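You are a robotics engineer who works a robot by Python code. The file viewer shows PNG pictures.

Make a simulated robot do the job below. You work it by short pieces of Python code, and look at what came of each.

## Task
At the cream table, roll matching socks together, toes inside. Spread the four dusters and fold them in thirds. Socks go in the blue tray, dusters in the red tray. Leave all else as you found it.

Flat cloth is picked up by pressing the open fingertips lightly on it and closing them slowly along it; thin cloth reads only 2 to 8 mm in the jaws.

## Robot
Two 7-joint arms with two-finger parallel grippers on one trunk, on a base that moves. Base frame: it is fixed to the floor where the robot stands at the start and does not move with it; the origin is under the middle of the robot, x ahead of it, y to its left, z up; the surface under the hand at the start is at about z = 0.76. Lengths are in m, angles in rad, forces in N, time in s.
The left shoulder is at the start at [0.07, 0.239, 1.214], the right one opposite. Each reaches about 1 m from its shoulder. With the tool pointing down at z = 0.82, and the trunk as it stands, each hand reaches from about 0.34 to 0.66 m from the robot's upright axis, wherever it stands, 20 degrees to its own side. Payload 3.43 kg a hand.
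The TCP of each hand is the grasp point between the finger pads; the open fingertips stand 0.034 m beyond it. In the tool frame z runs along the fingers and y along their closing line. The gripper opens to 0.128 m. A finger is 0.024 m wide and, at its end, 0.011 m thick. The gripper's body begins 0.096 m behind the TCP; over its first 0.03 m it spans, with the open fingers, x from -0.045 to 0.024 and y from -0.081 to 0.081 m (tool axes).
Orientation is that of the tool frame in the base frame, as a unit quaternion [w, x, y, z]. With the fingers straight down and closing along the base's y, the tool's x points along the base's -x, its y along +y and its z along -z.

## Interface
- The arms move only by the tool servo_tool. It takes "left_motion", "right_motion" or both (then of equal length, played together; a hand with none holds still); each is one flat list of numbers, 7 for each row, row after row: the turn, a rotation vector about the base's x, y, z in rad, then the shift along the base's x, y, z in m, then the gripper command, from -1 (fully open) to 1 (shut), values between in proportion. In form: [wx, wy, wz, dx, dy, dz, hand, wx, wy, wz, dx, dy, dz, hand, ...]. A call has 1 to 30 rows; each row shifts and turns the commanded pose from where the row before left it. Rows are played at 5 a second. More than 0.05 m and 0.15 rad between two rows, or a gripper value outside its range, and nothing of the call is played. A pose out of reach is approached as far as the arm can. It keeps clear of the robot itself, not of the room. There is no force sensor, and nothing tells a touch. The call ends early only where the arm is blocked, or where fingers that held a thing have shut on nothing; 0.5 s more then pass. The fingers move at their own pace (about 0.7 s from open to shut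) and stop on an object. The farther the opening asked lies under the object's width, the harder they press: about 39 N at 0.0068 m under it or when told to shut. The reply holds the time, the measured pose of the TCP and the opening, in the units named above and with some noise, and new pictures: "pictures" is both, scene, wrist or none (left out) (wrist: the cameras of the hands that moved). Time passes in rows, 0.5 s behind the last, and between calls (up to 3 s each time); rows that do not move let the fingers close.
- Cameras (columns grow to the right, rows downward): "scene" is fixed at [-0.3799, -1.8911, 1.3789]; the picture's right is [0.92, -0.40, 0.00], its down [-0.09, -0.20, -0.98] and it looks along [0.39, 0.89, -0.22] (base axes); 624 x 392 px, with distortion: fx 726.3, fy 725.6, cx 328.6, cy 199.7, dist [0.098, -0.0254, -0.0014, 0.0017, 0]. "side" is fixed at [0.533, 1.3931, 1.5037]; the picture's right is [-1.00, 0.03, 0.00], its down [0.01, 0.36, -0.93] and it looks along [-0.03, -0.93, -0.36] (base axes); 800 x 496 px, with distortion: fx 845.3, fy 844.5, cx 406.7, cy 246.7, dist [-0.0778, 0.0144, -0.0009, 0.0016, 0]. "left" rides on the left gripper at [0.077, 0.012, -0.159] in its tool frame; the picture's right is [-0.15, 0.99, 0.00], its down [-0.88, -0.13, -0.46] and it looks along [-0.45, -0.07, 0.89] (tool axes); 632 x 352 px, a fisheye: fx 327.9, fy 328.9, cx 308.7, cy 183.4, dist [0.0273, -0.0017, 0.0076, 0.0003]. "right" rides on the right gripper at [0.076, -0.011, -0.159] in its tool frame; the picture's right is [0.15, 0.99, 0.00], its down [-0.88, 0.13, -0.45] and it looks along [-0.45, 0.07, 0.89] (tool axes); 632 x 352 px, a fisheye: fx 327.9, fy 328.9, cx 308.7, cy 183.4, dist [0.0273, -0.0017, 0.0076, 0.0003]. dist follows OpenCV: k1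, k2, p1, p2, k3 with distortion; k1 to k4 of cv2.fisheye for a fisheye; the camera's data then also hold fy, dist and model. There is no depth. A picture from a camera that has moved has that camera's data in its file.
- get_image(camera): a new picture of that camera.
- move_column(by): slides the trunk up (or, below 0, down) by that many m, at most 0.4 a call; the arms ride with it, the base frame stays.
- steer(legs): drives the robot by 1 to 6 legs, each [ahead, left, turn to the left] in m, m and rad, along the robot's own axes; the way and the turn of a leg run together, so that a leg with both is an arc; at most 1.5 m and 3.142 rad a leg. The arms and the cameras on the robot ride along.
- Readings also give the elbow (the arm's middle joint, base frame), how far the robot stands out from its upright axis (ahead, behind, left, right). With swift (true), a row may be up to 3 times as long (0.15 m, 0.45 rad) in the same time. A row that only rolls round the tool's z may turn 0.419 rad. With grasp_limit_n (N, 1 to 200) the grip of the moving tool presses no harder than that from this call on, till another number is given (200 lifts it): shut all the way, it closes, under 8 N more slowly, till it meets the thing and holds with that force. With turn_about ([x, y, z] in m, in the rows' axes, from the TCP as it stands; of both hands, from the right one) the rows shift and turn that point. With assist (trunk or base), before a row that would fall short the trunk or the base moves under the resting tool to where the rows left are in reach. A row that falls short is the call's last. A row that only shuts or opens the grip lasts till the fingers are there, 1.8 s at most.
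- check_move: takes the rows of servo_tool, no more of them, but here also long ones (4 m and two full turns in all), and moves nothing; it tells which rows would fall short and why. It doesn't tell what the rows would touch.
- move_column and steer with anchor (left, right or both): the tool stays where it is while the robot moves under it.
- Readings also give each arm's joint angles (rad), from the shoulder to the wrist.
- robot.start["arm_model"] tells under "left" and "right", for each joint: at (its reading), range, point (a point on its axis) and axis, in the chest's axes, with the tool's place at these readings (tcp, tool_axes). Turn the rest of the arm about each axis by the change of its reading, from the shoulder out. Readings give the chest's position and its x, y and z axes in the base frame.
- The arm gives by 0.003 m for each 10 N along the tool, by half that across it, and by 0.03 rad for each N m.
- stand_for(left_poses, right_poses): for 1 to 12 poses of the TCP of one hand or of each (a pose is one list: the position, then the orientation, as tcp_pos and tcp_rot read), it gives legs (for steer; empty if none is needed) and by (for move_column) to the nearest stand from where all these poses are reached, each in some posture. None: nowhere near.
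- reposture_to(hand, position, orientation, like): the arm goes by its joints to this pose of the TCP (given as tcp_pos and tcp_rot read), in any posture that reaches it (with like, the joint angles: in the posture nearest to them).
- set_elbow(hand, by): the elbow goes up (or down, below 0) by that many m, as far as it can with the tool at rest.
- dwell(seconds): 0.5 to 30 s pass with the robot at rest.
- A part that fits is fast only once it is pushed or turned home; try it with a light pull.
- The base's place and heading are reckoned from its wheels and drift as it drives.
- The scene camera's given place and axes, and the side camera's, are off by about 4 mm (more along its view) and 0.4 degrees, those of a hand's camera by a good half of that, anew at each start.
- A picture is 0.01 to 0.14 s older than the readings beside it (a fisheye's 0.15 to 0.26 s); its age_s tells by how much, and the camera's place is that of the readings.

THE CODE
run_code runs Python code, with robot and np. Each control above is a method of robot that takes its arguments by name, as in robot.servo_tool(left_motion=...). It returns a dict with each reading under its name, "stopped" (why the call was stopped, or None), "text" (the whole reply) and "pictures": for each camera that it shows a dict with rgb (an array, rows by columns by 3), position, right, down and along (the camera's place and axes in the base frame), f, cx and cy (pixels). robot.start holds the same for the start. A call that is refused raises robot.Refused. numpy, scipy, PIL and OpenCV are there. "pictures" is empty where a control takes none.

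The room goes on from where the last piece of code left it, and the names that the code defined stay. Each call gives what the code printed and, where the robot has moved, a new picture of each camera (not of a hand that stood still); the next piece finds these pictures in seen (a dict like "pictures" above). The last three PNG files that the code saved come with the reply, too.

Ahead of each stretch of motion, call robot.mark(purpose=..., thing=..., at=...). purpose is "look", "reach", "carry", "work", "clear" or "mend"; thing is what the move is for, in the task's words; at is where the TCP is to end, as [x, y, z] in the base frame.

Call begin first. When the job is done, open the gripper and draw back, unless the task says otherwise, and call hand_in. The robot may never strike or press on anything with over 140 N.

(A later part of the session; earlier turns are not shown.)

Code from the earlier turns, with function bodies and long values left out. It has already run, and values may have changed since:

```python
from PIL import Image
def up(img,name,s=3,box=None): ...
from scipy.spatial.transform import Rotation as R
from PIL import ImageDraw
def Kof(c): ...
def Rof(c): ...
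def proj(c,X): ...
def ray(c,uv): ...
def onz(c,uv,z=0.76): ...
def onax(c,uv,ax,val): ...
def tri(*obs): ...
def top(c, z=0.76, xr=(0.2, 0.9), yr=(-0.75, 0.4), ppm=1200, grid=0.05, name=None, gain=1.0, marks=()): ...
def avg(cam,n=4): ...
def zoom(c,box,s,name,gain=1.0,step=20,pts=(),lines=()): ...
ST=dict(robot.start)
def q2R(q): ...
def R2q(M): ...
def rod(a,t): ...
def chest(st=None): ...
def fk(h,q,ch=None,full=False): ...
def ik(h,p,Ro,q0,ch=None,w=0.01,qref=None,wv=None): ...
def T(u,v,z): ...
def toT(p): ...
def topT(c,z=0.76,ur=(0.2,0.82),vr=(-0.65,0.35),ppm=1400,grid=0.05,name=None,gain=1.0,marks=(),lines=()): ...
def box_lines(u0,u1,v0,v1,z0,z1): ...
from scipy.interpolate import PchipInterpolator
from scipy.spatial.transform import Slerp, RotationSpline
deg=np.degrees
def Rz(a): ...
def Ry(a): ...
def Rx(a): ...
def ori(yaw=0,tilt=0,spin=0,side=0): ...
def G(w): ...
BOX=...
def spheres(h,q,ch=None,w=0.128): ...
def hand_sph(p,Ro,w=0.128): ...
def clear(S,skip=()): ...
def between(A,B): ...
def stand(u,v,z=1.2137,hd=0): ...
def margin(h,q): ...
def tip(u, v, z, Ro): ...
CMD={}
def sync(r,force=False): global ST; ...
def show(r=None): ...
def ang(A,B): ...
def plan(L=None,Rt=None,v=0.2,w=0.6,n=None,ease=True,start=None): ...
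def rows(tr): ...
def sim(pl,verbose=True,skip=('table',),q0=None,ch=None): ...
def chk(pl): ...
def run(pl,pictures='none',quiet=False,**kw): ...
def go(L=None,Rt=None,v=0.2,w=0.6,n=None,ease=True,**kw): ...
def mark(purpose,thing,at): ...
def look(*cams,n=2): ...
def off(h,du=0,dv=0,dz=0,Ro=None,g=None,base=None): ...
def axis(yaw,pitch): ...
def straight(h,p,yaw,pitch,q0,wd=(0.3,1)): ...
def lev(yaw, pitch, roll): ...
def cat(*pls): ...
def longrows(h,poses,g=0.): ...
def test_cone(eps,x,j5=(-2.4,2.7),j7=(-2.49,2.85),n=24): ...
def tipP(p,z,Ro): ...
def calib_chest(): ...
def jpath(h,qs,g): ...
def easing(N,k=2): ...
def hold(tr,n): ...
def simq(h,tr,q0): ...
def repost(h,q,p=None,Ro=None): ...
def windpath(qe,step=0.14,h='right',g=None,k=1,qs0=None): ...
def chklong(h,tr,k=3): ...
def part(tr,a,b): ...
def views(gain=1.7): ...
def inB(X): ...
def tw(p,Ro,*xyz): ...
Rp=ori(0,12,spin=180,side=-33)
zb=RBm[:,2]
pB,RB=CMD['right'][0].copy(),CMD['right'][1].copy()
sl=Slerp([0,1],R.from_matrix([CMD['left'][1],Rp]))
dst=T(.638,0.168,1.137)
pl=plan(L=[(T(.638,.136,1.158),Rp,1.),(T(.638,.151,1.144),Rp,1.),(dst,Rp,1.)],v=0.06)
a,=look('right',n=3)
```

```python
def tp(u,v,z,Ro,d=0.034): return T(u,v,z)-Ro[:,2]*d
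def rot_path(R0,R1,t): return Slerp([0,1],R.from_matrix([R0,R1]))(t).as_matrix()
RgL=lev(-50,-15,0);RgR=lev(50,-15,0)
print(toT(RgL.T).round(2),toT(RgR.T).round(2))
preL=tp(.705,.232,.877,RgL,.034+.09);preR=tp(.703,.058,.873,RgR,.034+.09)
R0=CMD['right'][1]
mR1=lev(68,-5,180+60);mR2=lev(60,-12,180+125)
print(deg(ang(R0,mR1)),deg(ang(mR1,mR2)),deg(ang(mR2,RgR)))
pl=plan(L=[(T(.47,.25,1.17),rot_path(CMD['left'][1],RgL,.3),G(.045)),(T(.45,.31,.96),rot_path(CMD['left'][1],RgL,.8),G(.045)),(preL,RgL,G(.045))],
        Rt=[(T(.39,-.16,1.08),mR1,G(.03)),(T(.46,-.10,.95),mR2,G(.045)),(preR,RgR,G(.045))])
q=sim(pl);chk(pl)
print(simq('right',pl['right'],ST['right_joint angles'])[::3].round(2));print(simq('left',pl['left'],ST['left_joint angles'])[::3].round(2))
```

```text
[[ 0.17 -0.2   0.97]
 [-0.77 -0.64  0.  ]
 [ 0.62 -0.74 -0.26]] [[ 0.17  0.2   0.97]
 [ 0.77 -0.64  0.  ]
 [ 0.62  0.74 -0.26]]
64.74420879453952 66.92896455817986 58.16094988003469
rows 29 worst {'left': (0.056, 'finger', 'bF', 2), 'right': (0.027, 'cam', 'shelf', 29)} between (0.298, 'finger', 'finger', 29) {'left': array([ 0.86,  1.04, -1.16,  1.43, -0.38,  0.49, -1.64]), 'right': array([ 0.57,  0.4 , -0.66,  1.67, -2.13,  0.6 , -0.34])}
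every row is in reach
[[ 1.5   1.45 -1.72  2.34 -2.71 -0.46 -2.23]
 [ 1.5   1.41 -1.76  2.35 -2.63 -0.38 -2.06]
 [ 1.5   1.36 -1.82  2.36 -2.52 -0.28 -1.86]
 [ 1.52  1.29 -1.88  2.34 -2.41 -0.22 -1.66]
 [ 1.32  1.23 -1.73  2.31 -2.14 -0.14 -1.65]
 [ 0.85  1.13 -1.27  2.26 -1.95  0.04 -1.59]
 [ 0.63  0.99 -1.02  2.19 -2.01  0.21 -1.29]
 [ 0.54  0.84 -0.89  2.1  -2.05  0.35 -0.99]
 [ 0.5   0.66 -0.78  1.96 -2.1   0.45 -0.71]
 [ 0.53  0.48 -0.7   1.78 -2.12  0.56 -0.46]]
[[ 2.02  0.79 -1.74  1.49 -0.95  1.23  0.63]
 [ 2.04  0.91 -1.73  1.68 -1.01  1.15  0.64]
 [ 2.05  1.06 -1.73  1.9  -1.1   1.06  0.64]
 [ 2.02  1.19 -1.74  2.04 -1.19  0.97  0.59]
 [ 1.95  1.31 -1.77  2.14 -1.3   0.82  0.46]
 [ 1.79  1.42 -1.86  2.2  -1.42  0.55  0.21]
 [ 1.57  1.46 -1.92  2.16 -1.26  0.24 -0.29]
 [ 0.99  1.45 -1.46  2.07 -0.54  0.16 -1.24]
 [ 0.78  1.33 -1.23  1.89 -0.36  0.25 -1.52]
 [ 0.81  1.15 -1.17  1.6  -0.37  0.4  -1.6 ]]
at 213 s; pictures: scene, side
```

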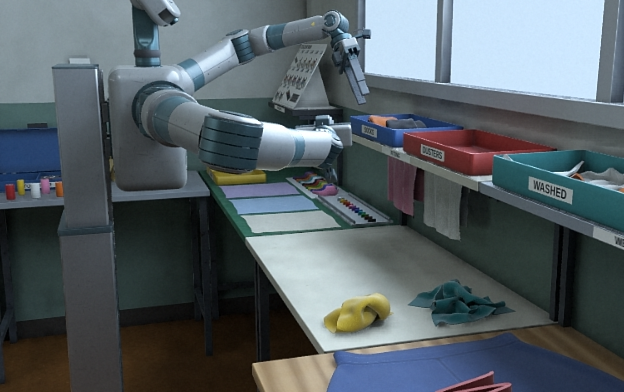

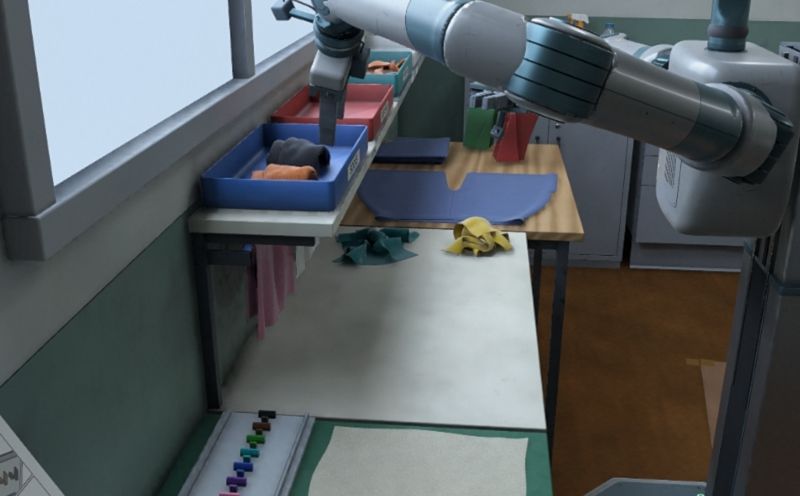

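```python
BOX['yellow']=(.28,.45,-.57,-.41,.76,.84);BOX['tealD']=(.5,.72,-.56,-.33,.76,.81)
def detail(h,tr,q0=None,k=3):
    Q=simq(h,tr,ST[h+'_joint angles'] if q0 is None else q0)
    for i in list(range(0,len(Q)-1,k))+[len(Q)-1]:
        S=spheres(h,Q[i],None,(1-tr[2][i])*.064)
        print(i,Q[i].round(2),'el',toT(fk(h,Q[i],full=True)[2][3]).round(2),clear([s for s in S if s[2] in('upper','elbow','fore')]),clear([s for s in S if s[2] in('wrist','body','cam','flange')]))
    return Q
Q=detail('right',pl['right']);Q=detail('left',pl['left'])
```

```text
0 [ 1.5   1.45 -1.72  2.34 -2.71 -0.46 -2.23] el [ 0.05 -0.67  1.2 ] (0.232, 'fore', 'rF') (0.175, 'body', 'rF')
3 [ 1.5   1.41 -1.76  2.35 -2.63 -0.38 -2.06] el [ 0.07 -0.67  1.2 ] (0.229, 'fore', 'shelf') (0.166, 'body', 'rF')
6 [ 1.5   1.36 -1.82  2.36 -2.52 -0.28 -1.86] el [ 0.09 -0.66  1.2 ] (0.223, 'fore', 'yellow') (0.156, 'body', 'shelf')
9 [ 1.52  1.29 -1.88  2.34 -2.41 -0.22 -1.66] el [ 0.11 -0.65  1.2 ] (0.209, 'fore', 'yellow') (0.152, 'body', 'shelf')
12 [ 1.32  1.23 -1.73  2.31 -2.14 -0.14 -1.65] el [ 0.13 -0.64  1.17] (0.184, 'fore', 'yellow') (0.165, 'body', 'shelf')
15 [ 0.85  1.13 -1.27  2.26 -1.95  0.04 -1.59] el [ 0.13 -0.62  1.08] (0.148, 'fore', 'yellow') (0.146, 'wrist', 'yellow')
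18 [ 0.63  0.99 -1.02  2.19 -2.01  0.21 -1.29] el [ 0.13 -0.59  1.01] (0.108, 'fore', 'yellow') (0.119, 'body', 'shelf')
21 [ 0.54  0.84 -0.89  2.1  -2.05  0.35 -0.99] el [ 0.14 -0.55  0.96] (0.071, 'fore', 'yellow') (0.103, 'body', 'shelf')
24 [ 0.5   0.66 -0.78  1.96 -2.1   0.45 -0.71] el [ 0.16 -0.5   0.92] (0.029, 'fore', 'yellow') (0.088, 'body', 'shelf')
27 [ 0.53  0.48 -0.7   1.78 -2.12  0.56 -0.46] el [ 0.19 -0.43  0.89] (0.012, 'fore', 'yellow') (0.059, 'cam', 'shelf')
29 [ 0.57  0.4  -0.66  1.67 -2.13  0.6  -0.34] el [ 0.21 -0.4   0.89] (0.007, 'elbow', 'yellow') (0.027, 'cam', 'shelf')
0 [ 2.02  0.79 -1.74  1.49 -0.95  1.23  0.63] el [0.27 0.51 1.35] (0.161, 'fore', 'win') (0.101, 'cam', 'win')
3 [ 2.04  0.91 -1.73  1.68 -1.01  1.15  0.64] el [0.24 0.55 1.34] (0.21, 'fore', 'win') (0.136, 'body', 'bF')
6 [ 2.05  1.06 -1.73  1.9  -1.1   1.06  0.64] el [0.19 0.59 1.32] (0.241, 'fore', 'bL') (0.148, 'body', 'bL')
9 [ 2.02  1.19 -1.74  2.04 -1.19  0.97  0.59] el [0.15 0.61 1.29] (0.247, 'fore', 'bF') (0.159, 'body', 'bF')
12 [ 1.95  1.31 -1.77  2.14 -1.3   0.82  0.46] el [0.11 0.64 1.26] (0.245, 'fore', 'bF') (0.154, 'body', 'shelf')
15 [ 1.79  1.42 -1.86  2.2  -1.42  0.55  0.21] el [0.07 0.65 1.23] (0.229, 'fore', 'shelf') (0.144, 'body', 'shelf')
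18 [ 1.57  1.46 -1.92  2.16 -1.26  0.24 -0.29] el [0.06 0.65 1.2 ] (0.236, 'fore', 'shelf') (0.163, 'body', 'shelf')
21 [ 0.99  1.45 -1.46  2.07 -0.54  0.16 -1.24] el [0.05 0.65 1.17] (0.204, 'fore', 'green') (0.161, 'body', 'green')
24 [ 0.78  1.33 -1.23  1.89 -0.36  0.25 -1.52] el [0.08 0.64 1.13] (0.167, 'fore', 'green') (0.134, 'body', 'green')
27 [ 0.81  1.15 -1.17  1.6  -0.37  0.4  -1.6 ] el [0.14 0.61 1.08] (0.14, 'fore', 'green') (0.113, 'cam', 'shelf')
29 [ 0.86  1.04 -1.16  1.43 -0.38  0.49 -1.64] el [0.17 0.58 1.07] (0.132, 'fore', 'green') (0.101, 'cam', 'shelf')
at 213 s; pictures: none, as the robot has not moved
```

```python
for (y1,p1,r1),(y2,p2,r2) in [((66,-30,215),(56,-35,290)),((60,-35,200),(50,-40,280)),((50,-30,215),(45,-30,290))]:
    pl=plan(L=[(T(.47,.25,1.17),rot_path(CMD['left'][1],RgL,.3),G(.045)),(T(.45,.31,.96),rot_path(CMD['left'][1],RgL,.8),G(.045)),(preL,RgL,G(.045))],
        Rt=[(T(.40,-.15,1.04),lev(y1,p1,r1),G(.03)),(T(.47,-.09,.91),lev(y2,p2,r2),G(.045)),(preR,RgR,G(.045))])
    print();Q=detail('right',pl['right'],k=5)
```

```text
0 [ 1.5   1.45 -1.72  2.34 -2.71 -0.46 -2.23] el [ 0.05 -0.67  1.2 ] (0.232, 'fore', 'rF') (0.175, 'body', 'rF')
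5 [ 1.91  1.29 -2.2   2.39 -2.81 -0.07 -1.77] el [ 0.11 -0.65  1.24] (0.228, 'fore', 'shelf') (0.153, 'body', 'shelf')
10 [ 1.93  1.04 -2.29  2.35 -2.56  0.16 -1.47] el [ 0.2  -0.61  1.28] (0.194, 'fore', 'shelf') (0.132, 'body', 'shelf')
15 [ 1.45  1.   -1.89  2.27 -2.61  0.38 -1.  ] el [ 0.22 -0.59  1.17] (0.178, 'fore', 'shelf') (0.137, 'body', 'shelf')
20 [ 1.24  0.89 -1.68  2.17 -2.52  0.52 -0.57] el [ 0.25 -0.56  1.12] (0.153, 'fore', 'shelf') (0.093, 'body', 'shelf')
25 [ 1.05  0.81 -1.46  1.98 -2.43  0.38 -0.22] el [ 0.25 -0.54  1.06] (0.115, 'fore', 'shelf') (0.07, 'body', 'shelf')
30 [ 0.87  0.65 -1.2   1.74 -2.35  0.31  0.08] el [ 0.25 -0.48  0.99] (0.073, 'elbow', 'yellow') (0.044, 'cam', 'shelf')
32 [ 0.83  0.58 -1.12  1.67 -2.33  0.3   0.16] el [ 0.25 -0.46  0.97] (0.054, 'elbow', 'yellow') (0.027, 'cam', 'shelf')

0 [ 1.5   1.45 -1.72  2.34 -2.71 -0.46 -2.23] el [ 0.05 -0.67  1.2 ] (0.232, 'fore', 'rF') (0.175, 'body', 'rF')
5 [ 2.    1.26 -2.28  2.43 -2.78  0.03 -1.88] el [ 0.12 -0.65  1.26] (0.234, 'fore', 'rF') (0.158, 'body', 'shelf')
10 [ 1.93  1.01 -2.25  2.4  -2.59  0.37 -1.56] el [ 0.21 -0.6   1.28] (0.208, 'fore', 'rF') (0.134, 'body', 'shelf')
15 [ 1.53  0.95 -1.95  2.33 -2.66  0.56 -1.05] el [ 0.24 -0.58  1.19] (0.189, 'fore', 'shelf') (0.148, 'body', 'shelf')
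20 [ 1.33  0.86 -1.76  2.22 -2.59  0.68 -0.61] el [ 0.26 -0.55  1.14] (0.164, 'fore', 'shelf') (0.1, 'body', 'shelf')
25 [ 1.17  0.82 -1.57  2.05 -2.49  0.51 -0.27] el [ 0.26 -0.54  1.09] (0.121, 'fore', 'shelf') (0.07, 'body', 'shelf')
30 [ 0.97  0.71 -1.34  1.83 -2.41  0.34  0.03] el [ 0.26 -0.51  1.03] (0.088, 'fore', 'shelf') (0.069, 'cam', 'shelf')
34 [ 0.85  0.59 -1.15  1.67 -2.36  0.29  0.21] el [ 0.26 -0.46  0.98] (0.059, 'elbow', 'yellow') (0.027, 'cam', 'shelf')

0 [ 1.5   1.45 -1.72  2.34 -2.71 -0.46 -2.23] el [ 0.05 -0.67  1.2 ] (0.232, 'fore', 'rF') (0.175, 'body', 'rF')
5 [ 1.23  1.37 -1.46  2.48 -2.54  0.13 -2.09] el [ 0.08 -0.66  1.18] (0.248, 'fore', 'yellow') (0.174, 'body', 'shelf')
10 [ 1.78  1.1  -2.08  2.48 -2.74  0.52 -1.29] el [ 0.19 -0.62  1.25] (0.236, 'fore', 'shelf') (0.157, 'body', 'shelf')
15 [ 1.23  1.02 -1.65  2.4  -2.83  0.67 -0.86] el [ 0.21 -0.6   1.13] (0.193, 'fore', 'yellow') (0.161, 'body', 'shelf')
20 [ 0.95  0.89 -1.41  2.27 -2.81  0.73 -0.45] el [ 0.21 -0.56  1.05] (0.133, 'fore', 'yellow') (0.119, 'body', 'shelf')
25 [ 0.85  0.78 -1.24  2.06 -2.64  0.57 -0.14] el [ 0.22 -0.53  1.01] (0.098, 'fore', 'yellow') (0.083, 'body', 'shelf')
30 [ 0.81  0.63 -1.13  1.76 -2.4   0.37  0.09] el [ 0.24 -0.48  0.97] (0.06, 'elbow', 'yellow') (0.047, 'cam', 'shelf')
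32 [ 0.82  0.58 -1.11  1.67 -2.31  0.31  0.14] el [ 0.25 -0.46  0.97] (0.051, 'elbow', 'yellow') (0.027, 'cam', 'shelf')
at 213 s; pictures: none, as the robot has not moved
```

```python
RgL=lev(-50,-13,0);RgR=lev(50,-13,0)
preL=tp(.705,.232,.877,RgL,.034+.10);preR=tp(.703,.058,.870,RgR,.034+.10)
pl=plan(L=[(T(.47,.25,1.17),rot_path(CMD['left'][1],RgL,.3),G(.045)),(T(.46,.31,.96),rot_path(CMD['left'][1],RgL,.8),G(.045)),(preL,RgL,G(.045))],
        Rt=[(T(.40,-.15,1.04),lev(60,-35,200),G(.03)),(T(.47,-.09,.905),lev(50,-38,280),G(.045)),(preR,RgR,G(.045))])
sim(pl);N=len(pl['left'][0])-1
def sub(pl,a,b): return {h:part(t,a,b) for h,t in pl.items()}
mark('reach','pink duster',tp(.703,.058,.870,RgR))
run(sub(pl,0,22))
rest=sub(pl,22,N);Q=detail('right',rest['right'],k=4)
assert toT(fk('right',Q[-1],full=True)[2][3])[2]>0.94
run(rest)
lfc,rtc=look('left','right',n=3)
zoom(lfc,(100,0,520,280),3.3,'a.png',1.6);zoom(rtc,(100,0,520,280),3.3,'b.png',1.6)
```

```text
rows 34 worst {'left': (0.051, 'finger', 'bF', 2), 'right': (0.04, 'cam', 'shelf', 34)} between (0.314, 'finger', 'finger', 34) {'left': array([ 0.78,  1.05, -1.08,  1.43, -0.35,  0.52, -1.69]), 'right': array([ 0.81,  0.6 , -1.13,  1.67, -2.36,  0.24,  0.19])}
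t 218.9 stopped None chest [-0.093 -0.006  1.214]
left [0.4588 0.3113 0.9547] err [-2.8 -1.2  1.4] rot 0.6 w 0.045 q [ 1.    1.45 -1.46  2.09 -0.48  0.15 -1.27] el [0.05 0.65 1.17] (0.138, 'finger', 'shelf')
right [ 0.4775 -0.0863  0.9046] err [-0.4 -0.5  0.3] rot 0.2 w 0.0442 q [ 1.11  0.86 -1.51  2.18 -2.52  0.68 -0.58] el [ 0.24 -0.55  1.08] (0.091, 'body', 'shelf')
0 [ 1.11  0.86 -1.51  2.18 -2.52  0.68 -0.58] el [ 0.24 -0.55  1.08] (0.156, 'fore', 'shelf') (0.091, 'body', 'shelf')
4 [ 0.98  0.81 -1.38  2.01 -2.42  0.48 -0.35] el [ 0.24 -0.54  1.04] (0.121, 'fore', 'shelf') (0.073, 'body', 'shelf')
8 [ 0.86  0.71 -1.22  1.83 -2.33  0.34 -0.13] el [ 0.24 -0.51  1.  ] (0.083, 'fore', 'yellow') (0.079, 'cam', 'shelf')
12 [ 0.76  0.59 -1.06  1.67 -2.26  0.27  0.05] el [ 0.24 -0.46  0.96] (0.045, 'elbow', 'yellow') (0.04, 'cam', 'shelf')
t 221.9 stopped None chest [-0.092 -0.006  1.214]
left [0.6186 0.3305 0.9085] err [-2.5 -1.5  1.4] rot 0.2 w 0.045 q [ 0.83  1.08 -1.16  1.46 -0.25  0.49 -1.76] el [0.16 0.59 1.07] (0.11, 'body', 'green')
right [ 0.6184 -0.0424  0.8998] err [-0.7 -0.3 -0.3] rot 0.2 w 0.0442 q [ 0.75  0.59 -1.04  1.7  -2.28  0.29  0.05] el [ 0.23 -0.46  0.95] (0.04, 'cam', 'shelf')
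at 222 s; pictures: scene, right, left, side, a.png, b.png
```

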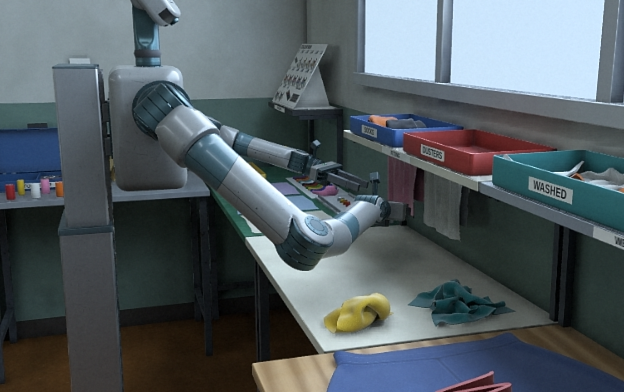

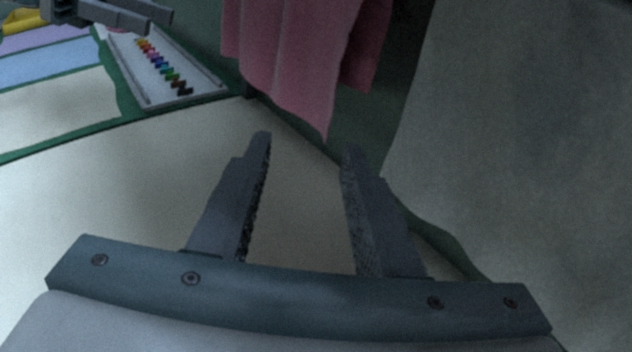

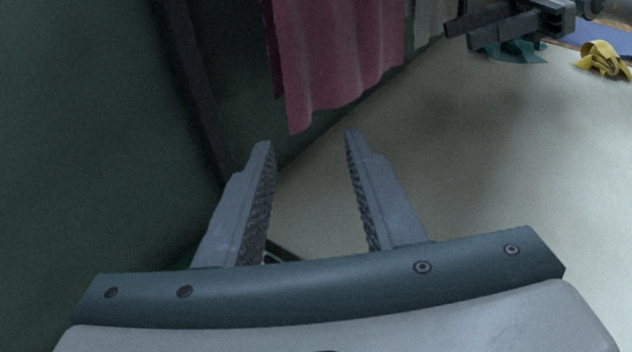

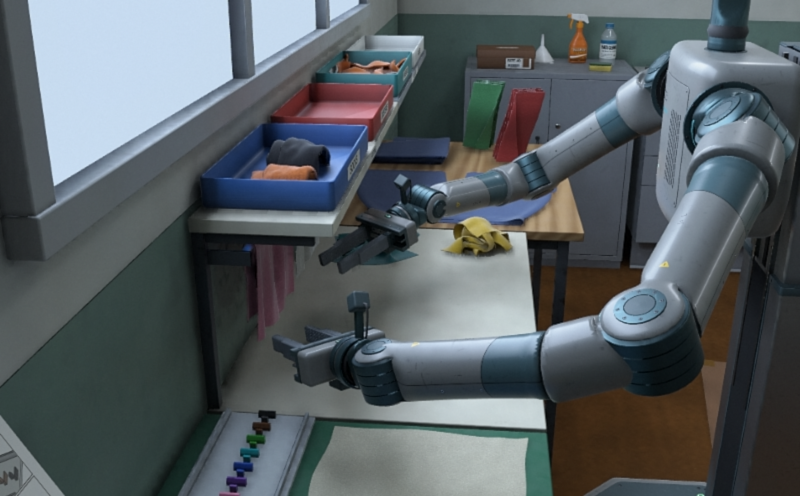

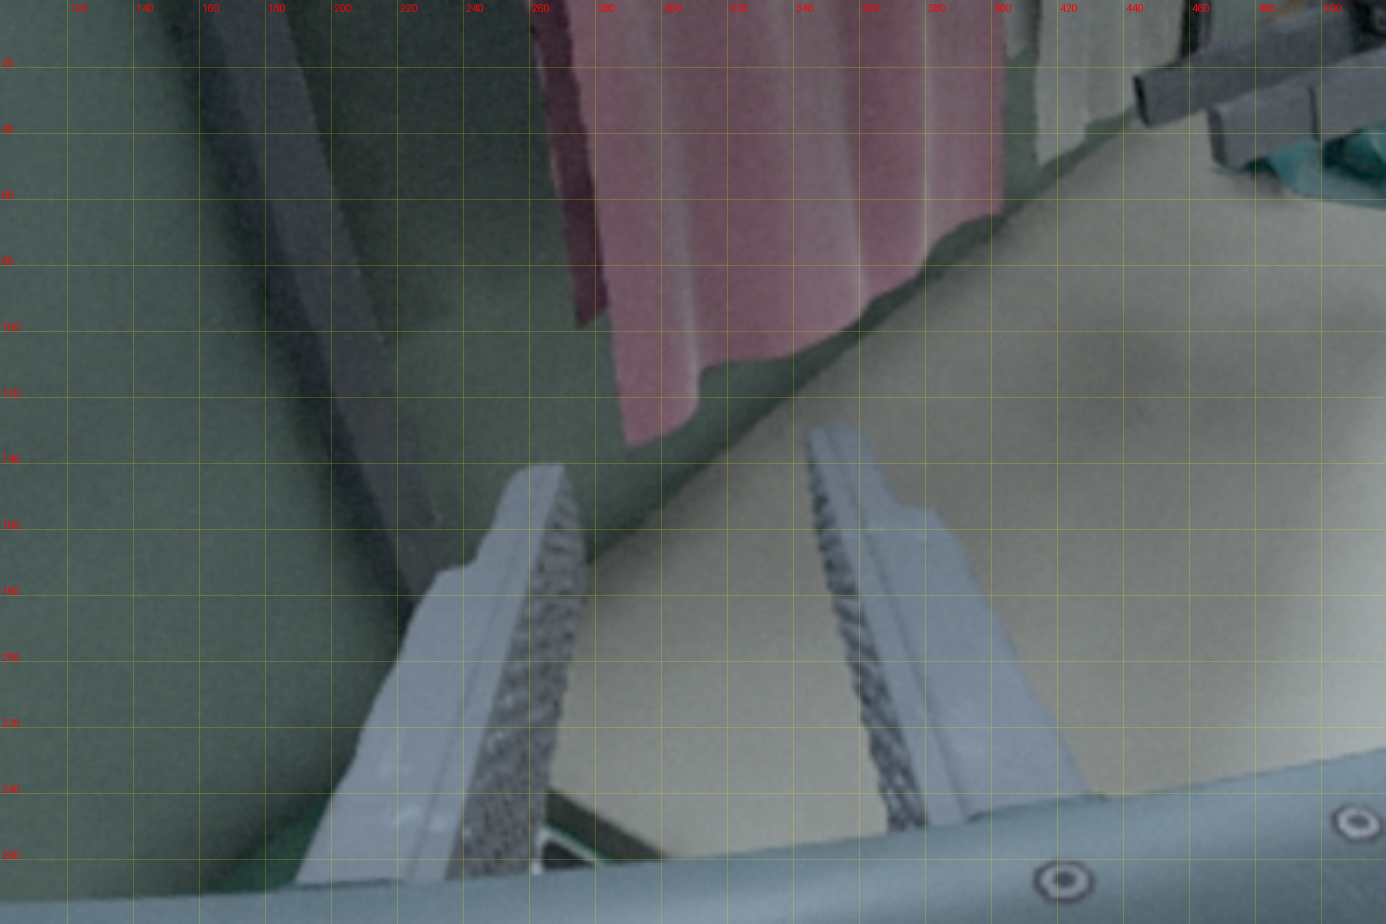

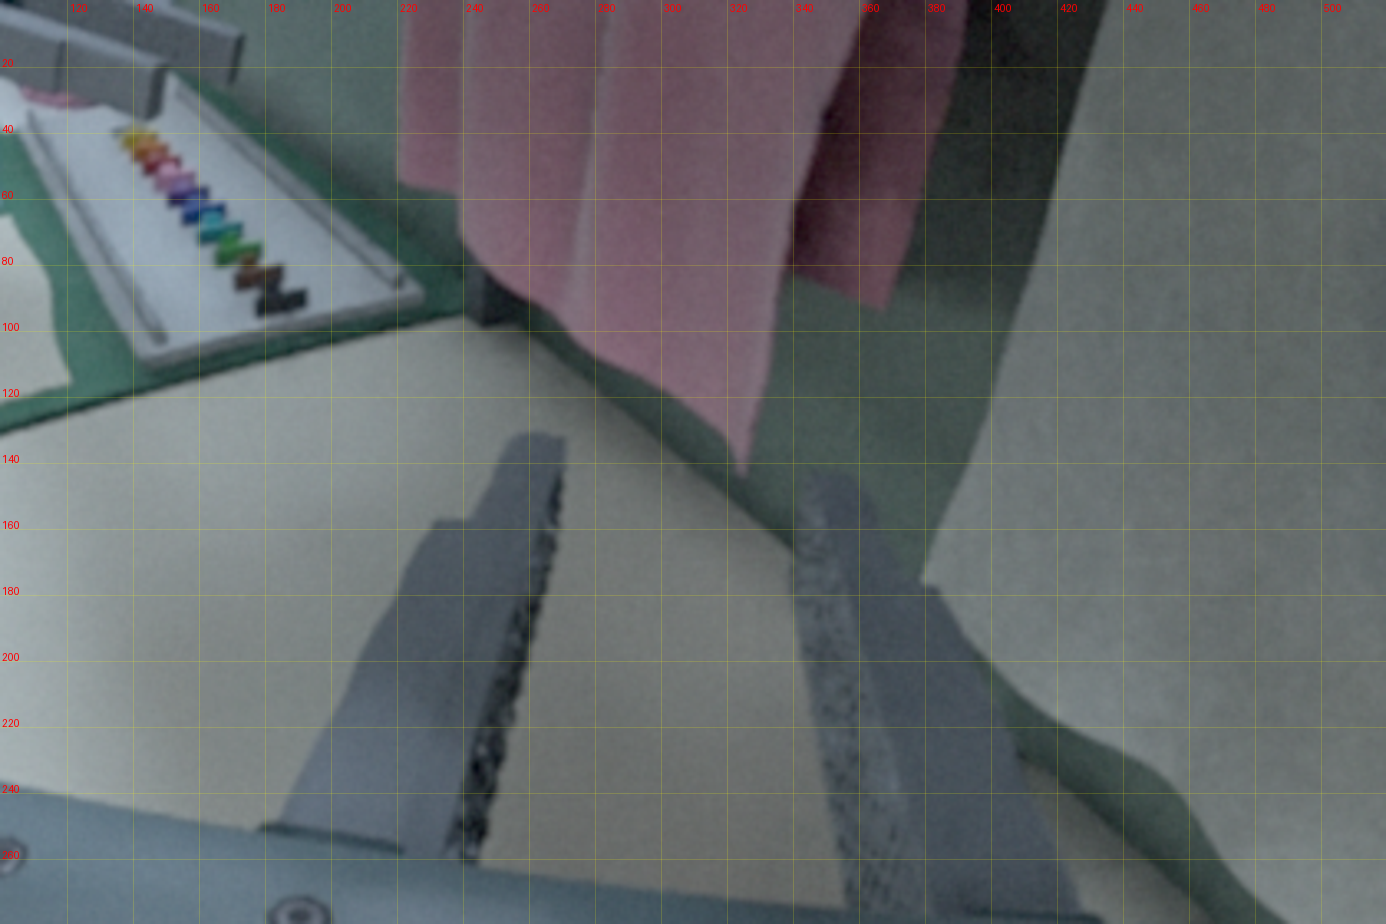

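```python
print(BOX)
for nm,a,b in [('FL',(289.5,134.5),(220.5,55)),('FR',(403.5,64),(325,144)),('greyFL',(414.5,49.5),(379,175))]:
    print(nm, tri((lfc,a),(rtc,b)))
```

```text
{'table': (0.24, 0.79, -0.606, 0.31, 0.72, 0.76), 'shelf': (0.568, 0.79, -1.5, 0.31, 1.069, 1.09), 'wall': (0.79, 1, -2, 2, 0, 2.5), 'sill': (0.75, 0.8, -2, 0.8, 1.21, 1.26), 'win': (0.76, 0.8, -2, 0.8, 1.26, 2.2), 'bF': (0.574, 0.58, -0.1, 0.258, 1.09, 1.141), 'bB': (0.773, 0.779, -0.1, 0.258, 1.09, 1.141), 'bL': (0.574, 0.779, 0.252, 0.258, 1.09, 1.141), 'bR': (0.574, 0.779, -0.1, -0.094, 1.09, 1.141), 'rF': (0.574, 0.58, -0.55, -0.18, 1.09, 1.141), 'rB': (0.773, 0.779, -0.55, -0.18, 1.09, 1.141), 'rL': (0.574, 0.779, -0.186, -0.18, 1.09, 1.141), 'rR': (0.574, 0.779, -0.55, -0.544, 1.09, 1.141), 'teal': (0.56, 0.79, -1.1, -0.68, 1.09, 1.17), 'wood': (0.14, 0.79, -1.6, -0.61, 0.7, 0.77), 'green': (0.24, 0.79, 0.31, 1.3, 0.7, 0.78), 'rail': (0.705, 0.725, -0.6, 0.3, 1.015, 1.035), 'brk': (0.59, 0.79, 0.28, 0.305, 1.05, 1.07), 'brk2': (0.59, 0.79, -0.606, -0.58, 1.05, 1.07), 'postL': (0.765, 0.79, 0.28, 0.305, 0.76, 1.07), 'postR': (0.765, 0.79, -0.606, -0.58, 0.76, 1.07), 'yellow': (0.28, 0.45, -0.57, -0.41, 0.76, 0.84), 'tealD': (0.5, 0.72, -0.56, -0.33, 0.76, 0.81)}
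FL (array([0.7345, 0.1614, 0.8624]), [0.0029, 0.0029])
FR (array([ 0.6978, -0.0633,  0.8541]), [0.0003, 0.0003])
greyFL (array([ 0.6976, -0.1217,  0.8579]), [0.0008, 0.0008])
at 222 s; pictures: none, as the robot has not moved
```

```python
for nm,a,b in [('FL',(289.5,134.5),(220.5,55)),('FR',(403.5,64),(325,144)),('greyFL',(414.5,49.5),(379,175))]:
    print(nm, toT(tri((lfc,a),(rtc,b))[0]))
zoom(lfc,(0,0,632,352),2,'a.png',1.3,50)
zoom(rtc,(0,0,632,352),2,'b.png',1.3,50)
sc,sd=look('scene','side')
zoom(sd,(0,0,800,496),1.6,'c.png',1.2,50)
```

```text
FL [0.70803824 0.25342072 0.8624    ]
FR [0.70018713 0.02587877 0.8541    ]
greyFL [ 0.70740933 -0.03207328  0.8579    ]
at 222 s; pictures: a.png, b.png, c.png
```

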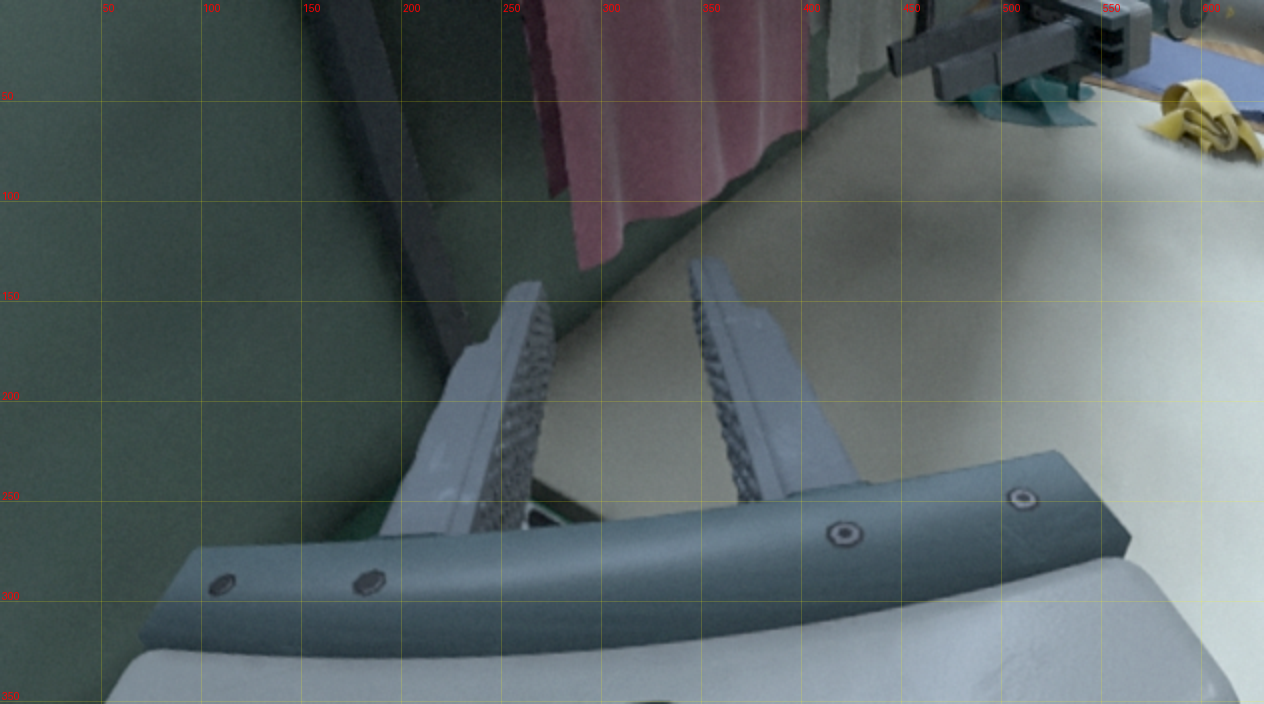

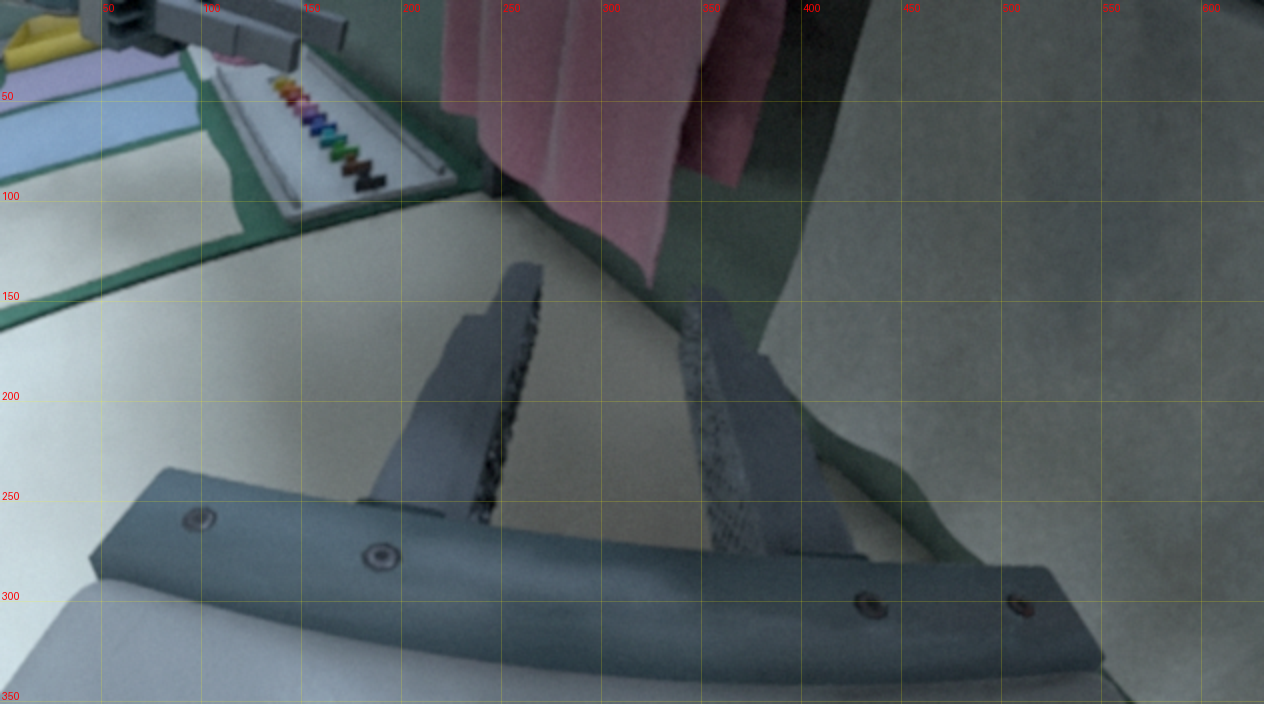

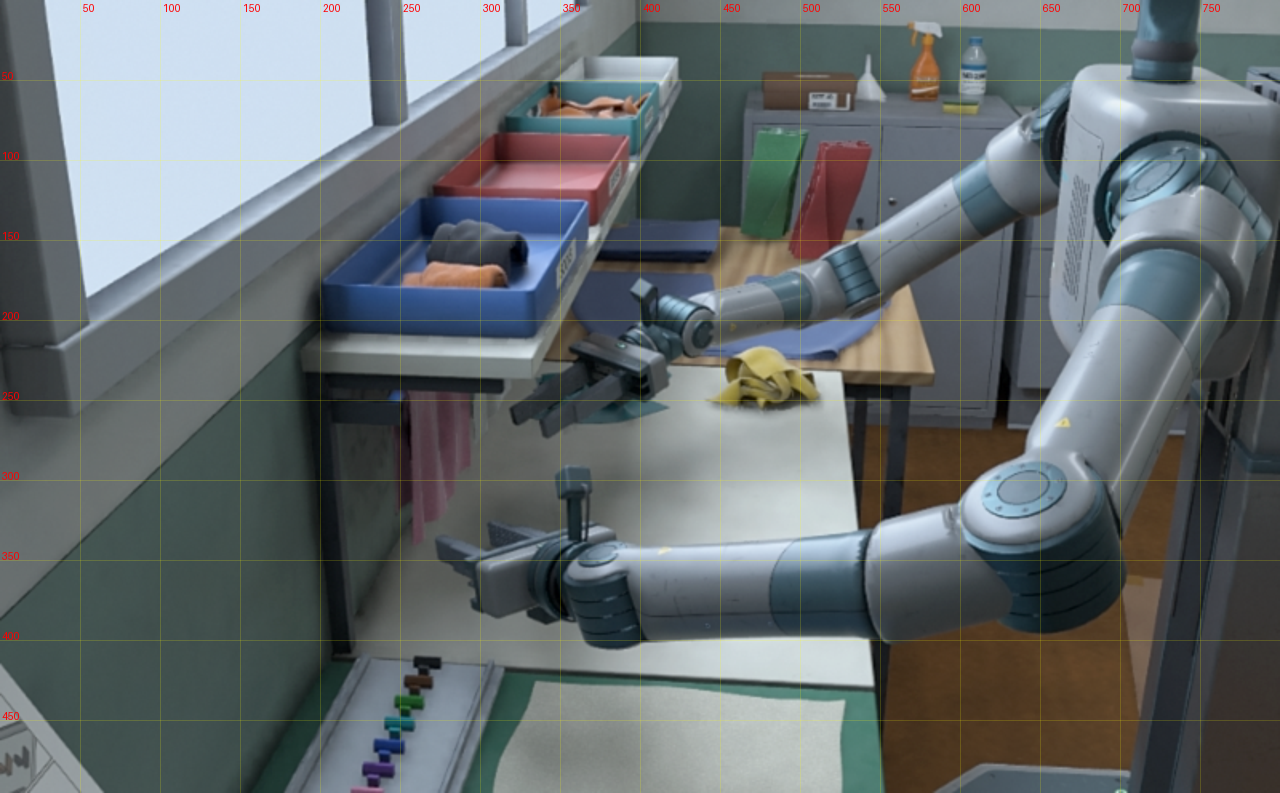

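```python
def onu(c,uv,u):
    p=toT(np.asarray(c['position']));d=toT(ray(c,uv));return (p+d*(u-p[0])/d[0]).round(4)
for u in (0.72,0.73,0.74,0.75):
    print(u,onu(lfc,(275,99),u),onu(rtc,(367,93.5),u))
print(proj(sd,T(.708,.2534,.8624)),proj(sd,T(.700,.026,.854)))
zoom(sd,(220,230,340,370),7,'a.png',1.6,20,pts=[T(.708,.2534,.8624),T(.700,.026,.854)])
print(toT(np.array(lfc['position'])),toT(np.array(rtc['position'])))
zoom(lfc,(230,0,460,170),5,'b.png',1.5,20)
zoom(rtc,(190,0,440,190),5,'c.png',1.5,20)
```

```text
0.72 [0.72   0.2524 0.8986] [0.72   0.0101 0.9081]
0.73 [0.73   0.2435 0.8926] [0.73   0.0178 0.903 ]
0.74 [0.74   0.2346 0.8865] [0.74   0.0255 0.8978]
0.75 [0.75   0.2256 0.8805] [0.75   0.0331 0.8926]
[259.41637625 342.43523048] [294.72491862 290.6930084 ]
[0.52153388 0.42965106 1.0187    ] [ 0.52175365 -0.14185338  1.0111    ]
at 222 s; pictures: a.png, b.png, c.png
```

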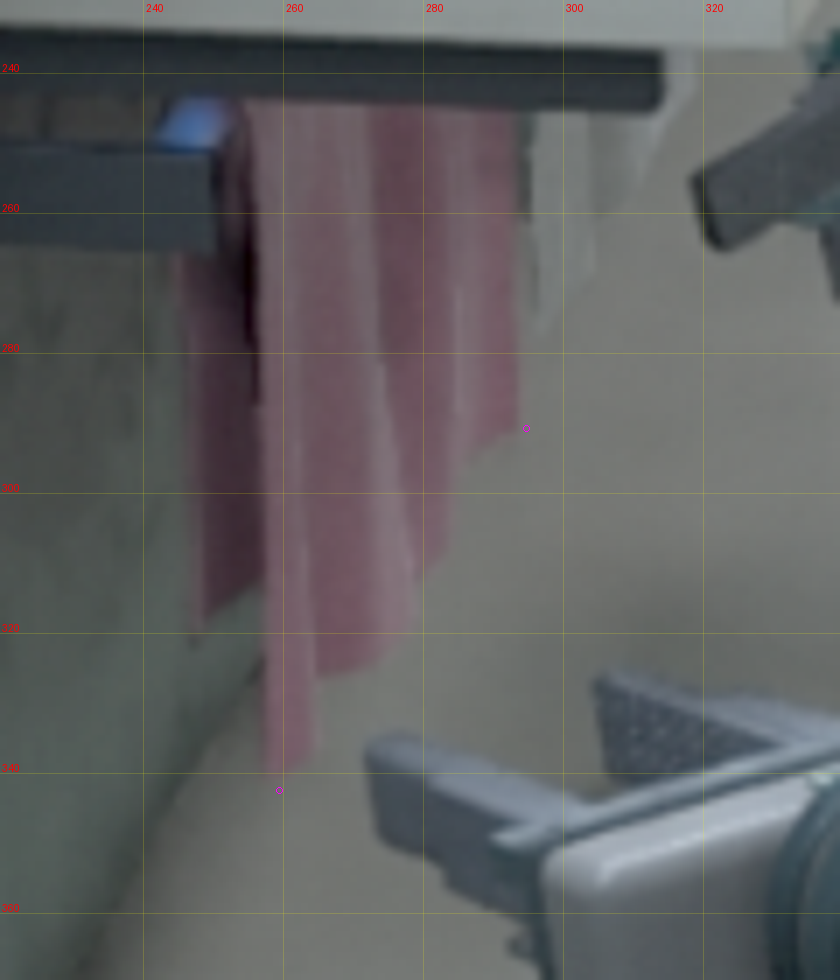

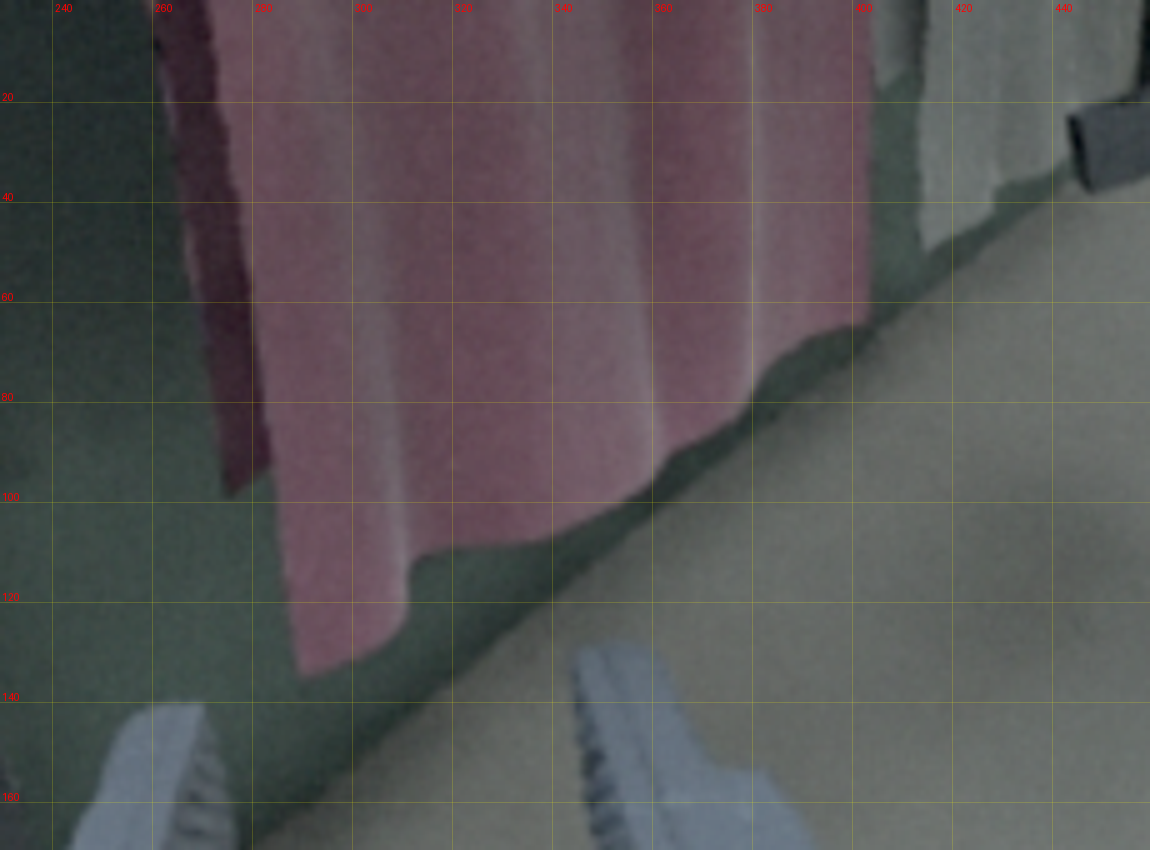

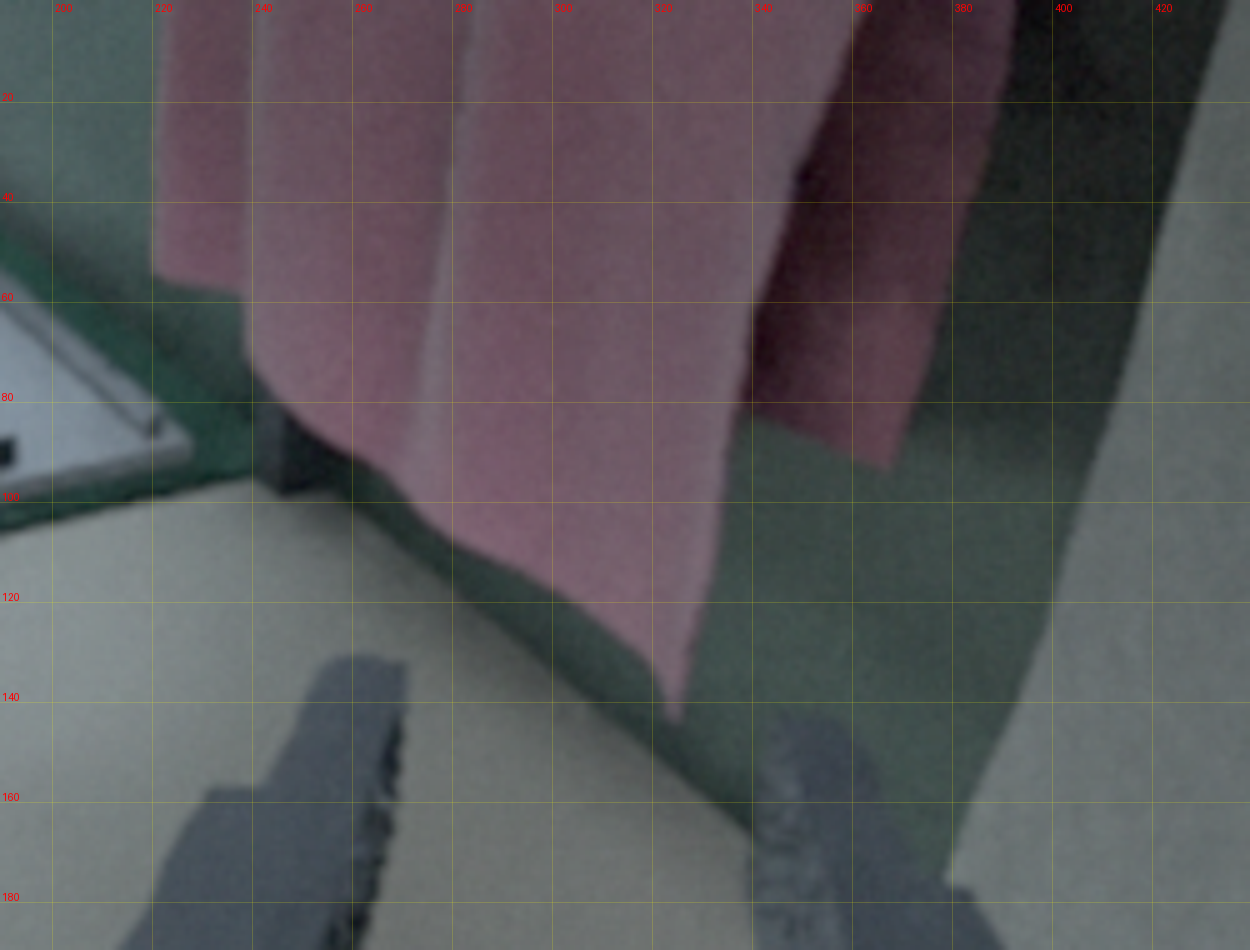

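```python
hl=toT(onz(lfc,np.array([(289.5,134.5),(300,132),(308,127),(311,120),(312,111),(322,109),(340,107),(352,101),(360,96),(363,91),(376,84),(383,73),(392,67),(403.5,64)]),0.860))
hr=toT(onz(rtc,np.array([(325,144),(320,133),(310,124),(300,118),(280,108),(270,99),(262,92),(250,86),(239,72),(238,58),(220.5,55)]),0.856))
hg=toT(onz(rtc,np.array([(379,175),(395,195),(410,215),(430,228),(450,235),(470,262),(490,281)]),0.858))
print(hl.round(3));print(hr.round(3));print(hg.round(3))
def draw(objs,ur,vr,ppm,name):
    im=Image.new('RGB',(int((vr[1]-vr[0])*ppm),int((ur[1]-ur[0])*ppm)),'white');d=ImageDraw.Draw(im)
    f=lambda p:((vr[1]-p[1])*ppm,(ur[1]-p[0])*ppm)
    for x in np.arange(np.ceil(ur[0]/.02)*.02,ur[1],.02): d.line([f((x,vr[0])),f((x,vr[1]))],fill=(220,220,220));d.text(f((x,vr[1])),'%.2f'%x,fill='red')
    for y in np.arange(np.ceil(vr[0]/.02)*.02,vr[1],.02): d.line([f((ur[0],y)),f((ur[1],y))],fill=(220,220,220));d.text(f((ur[1],y)),'%.2f'%y,fill='red')
    for P,c in objs: d.line([f(p) for p in P],fill=c,width=2)
    im.save(name)
def fing(p,Ro,w,c):
    return [([toT(p+Ro@[0,s*y,z]) for y,z in ((w/2,-.09),(w/2,.034),(w/2+.011,.034),(w/2+.016,-.09))],c) for s in(-1,1)]
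gL=tp(.712,.232,.874,RgL);gR=tp(.708,.047,.868,RgR)
draw([(hl,'magenta'),(hr,'red'),(hg,'gray')]+fing(*CMD['left'][:2],.045,'blue')+fing(*CMD['right'][:2],.045,'blue')+fing(gL,RgL,.045,'green')+fing(gR,RgR,.045,'green'),(.56,.79),(-.14,.4),2400,'a.png')
```

```text
[[0.716 0.248 0.86 ]
 [0.709 0.24  0.86 ]
 [0.708 0.23  0.86 ]
 [0.713 0.218 0.86 ]
 [0.724 0.202 0.86 ]
 [0.717 0.194 0.86 ]
 [0.702 0.183 0.86 ]
 [0.698 0.166 0.86 ]
 [0.696 0.152 0.86 ]
 [0.7   0.139 0.86 ]
 [0.695 0.116 0.86 ]
 [0.704 0.082 0.86 ]
 [0.702 0.058 0.86 ]
 [0.693 0.041 0.86 ]]
[[0.698 0.024 0.856]
 [0.706 0.04  0.856]
 [0.707 0.057 0.856]
 [0.705 0.07  0.856]
 [0.699 0.095 0.856]
 [0.7   0.117 0.856]
 [0.701 0.135 0.856]
 [0.697 0.154 0.856]
 [0.705 0.197 0.856]
 [0.728 0.243 0.856]
 [0.711 0.264 0.856]]
[[ 0.708 -0.032  0.858]
 [ 0.702 -0.055  0.858]
 [ 0.695 -0.076  0.858]
 [ 0.699 -0.093  0.858]
 [ 0.707 -0.106  0.858]
 [ 0.699 -0.13   0.858]
 [ 0.698 -0.149  0.858]]
at 222 s; pictures: a.png
```

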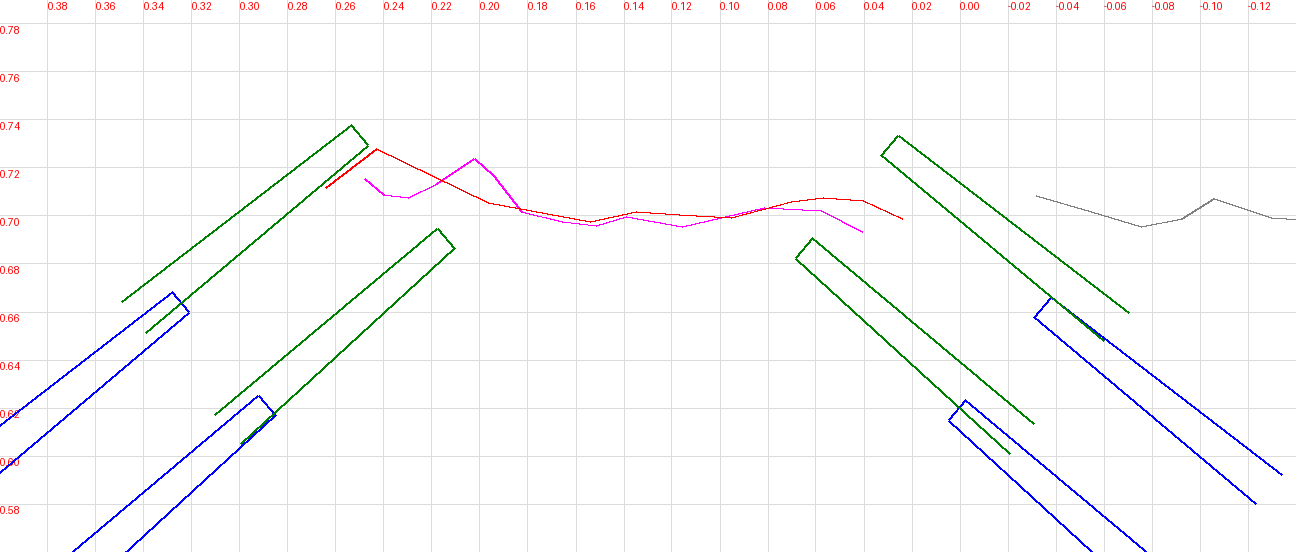

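```python
def rope(path,Lf=0.165,Lb=0.135,n=20,bl=0.02,mu_r=0.5,mu_t=0.45,drag=1.5,Tend=None,x0=None,snap=0.1,rail=True):
    # path: list of (t,u,z) of the held end; bl bending length
    rr=0.011;C=np.array([0.722,1.024]);Lt=Lf+Lb+np.pi*rr;h=Lt/n;s=np.arange(n+1)*h;X=[]
    for a in s:
        if a<Lf: X.append(C+[-rr,-(Lf-a)])
        elif a<Lf+np.pi*rr: b=(a-Lf)/rr;X.append(C+[-rr*np.cos(b),rr*np.sin(b)])
        else: X.append(C+[rr,-(a-Lf-np.pi*rr)])
    X=np.array(X) if x0 is None else x0.copy();Vv=np.zeros_like(X);dt=4e-4;P=np.array(path);f=PchipInterpolator(P[:,0],P[:,1:]);out=[];B=9.81*bl**3/h**4
    Tend=Tend or P[-1,0]+.3;ts=np.arange(0,Tend,dt);H=f(np.minimum(ts,P[-1,0]));ks=2.0e6
    for i,t in enumerate(ts):
        d=np.diff(X,axis=0);l=np.sqrt((d*d).sum(1))[:,None];e=d/l
        Fs=(ks*(l-h)+200*(np.diff(Vv,axis=0)*e).sum(1)[:,None])*e;A=np.zeros_like(X);A[:-1]+=Fs;A[1:]-=Fs
        k=(X[:-2]-2*X[1:-1]+X[2:])*B+(Vv[:-2]-2*Vv[1:-1]+Vv[2:])*B*.01;A[:-2]-=k;A[1:-1]+=2*k;A[2:]-=k
        A[:,1]-=9.81;tn=np.gradient(X,axis=0);nn=np.c_[-tn[:,1],tn[:,0]]/h;vn=(Vv*nn).sum(1)[:,None];A-=drag*(vn+2*vn*abs(vn))*nn
        Vv+=A*dt
        m=(X[:,1]<=0.7615)&(Vv[:,1]<0);j=-Vv[m,1];Vv[m,1]=0;Vv[m,0]-=np.clip(Vv[m,0],-mu_t*j,mu_t*j)
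        if rail:
            r=X-C;dd=np.sqrt((r*r).sum(1))
            for a in np.nonzero(dd<rr+.002)[0]:
                nv=r[a]/dd[a];j=-(Vv[a]@nv)+(rr+.002-dd[a])*20
                if j>0:
                    Vv[a]+=j*nv;tv=np.array([-nv[1],nv[0]]);Vv[a]-=tv*np.clip(Vv[a]@tv,-mu_r*j,mu_r*j)
        X+=Vv*dt;X[:,0]=np.minimum(X[:,0],.789);X[0]=H[i];Vv[0]=(H[min(i+1,len(H)-1)]-H[i])/dt
        if i%int(snap/dt)==0: out.append(X.copy())
    out.append(X.copy());return out
def rplot(runs,name):
    im=Image.new('RGB',(1300,330*((len(runs)+1)//2)),'white');d=ImageDraw.Draw(im)
    for k,(lab,o) in enumerate(runs):
        f=lambda p:(650*(k%2)+(p[0]-.2)*1000,330*(k//2)+(1.08-p[1])*1000)
        for i,X in enumerate(o): d.line([f(p) for p in X],fill=(int(200*(1-i/len(o))),150,int(255*i/len(o))))
        d.line([f(p) for p in o[-1]],fill='red',width=3);d.text(f((.2,1.08)),lab+' tail %.3f max %.3f'%(o[-1][-1,0],o[-1][:,0].max()),fill='black')
    im.save(name)
import time;t0=time.time()
P={'high':[(0,.711,.859),(.8,.58,.9),(1.5,.47,.98),(2.1,.38,.97),(3,.28,.78)],
'mid':[(0,.711,.859),(.8,.58,.88),(1.5,.46,.90),(2.1,.36,.87),(3,.28,.78)],
'low':[(0,.711,.859),(.8,.58,.83),(1.5,.46,.81),(2.1,.36,.80),(3,.28,.78)]}
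runs=[(k+' bl%.3f'%bl,rope(p,bl=bl)) for k,p in P.items() for bl in(.013,.025)]
rplot(runs,'a.png');print(time.time()-t0)
```

```text
5.225251197814941
at 222 s; pictures: a.png
```

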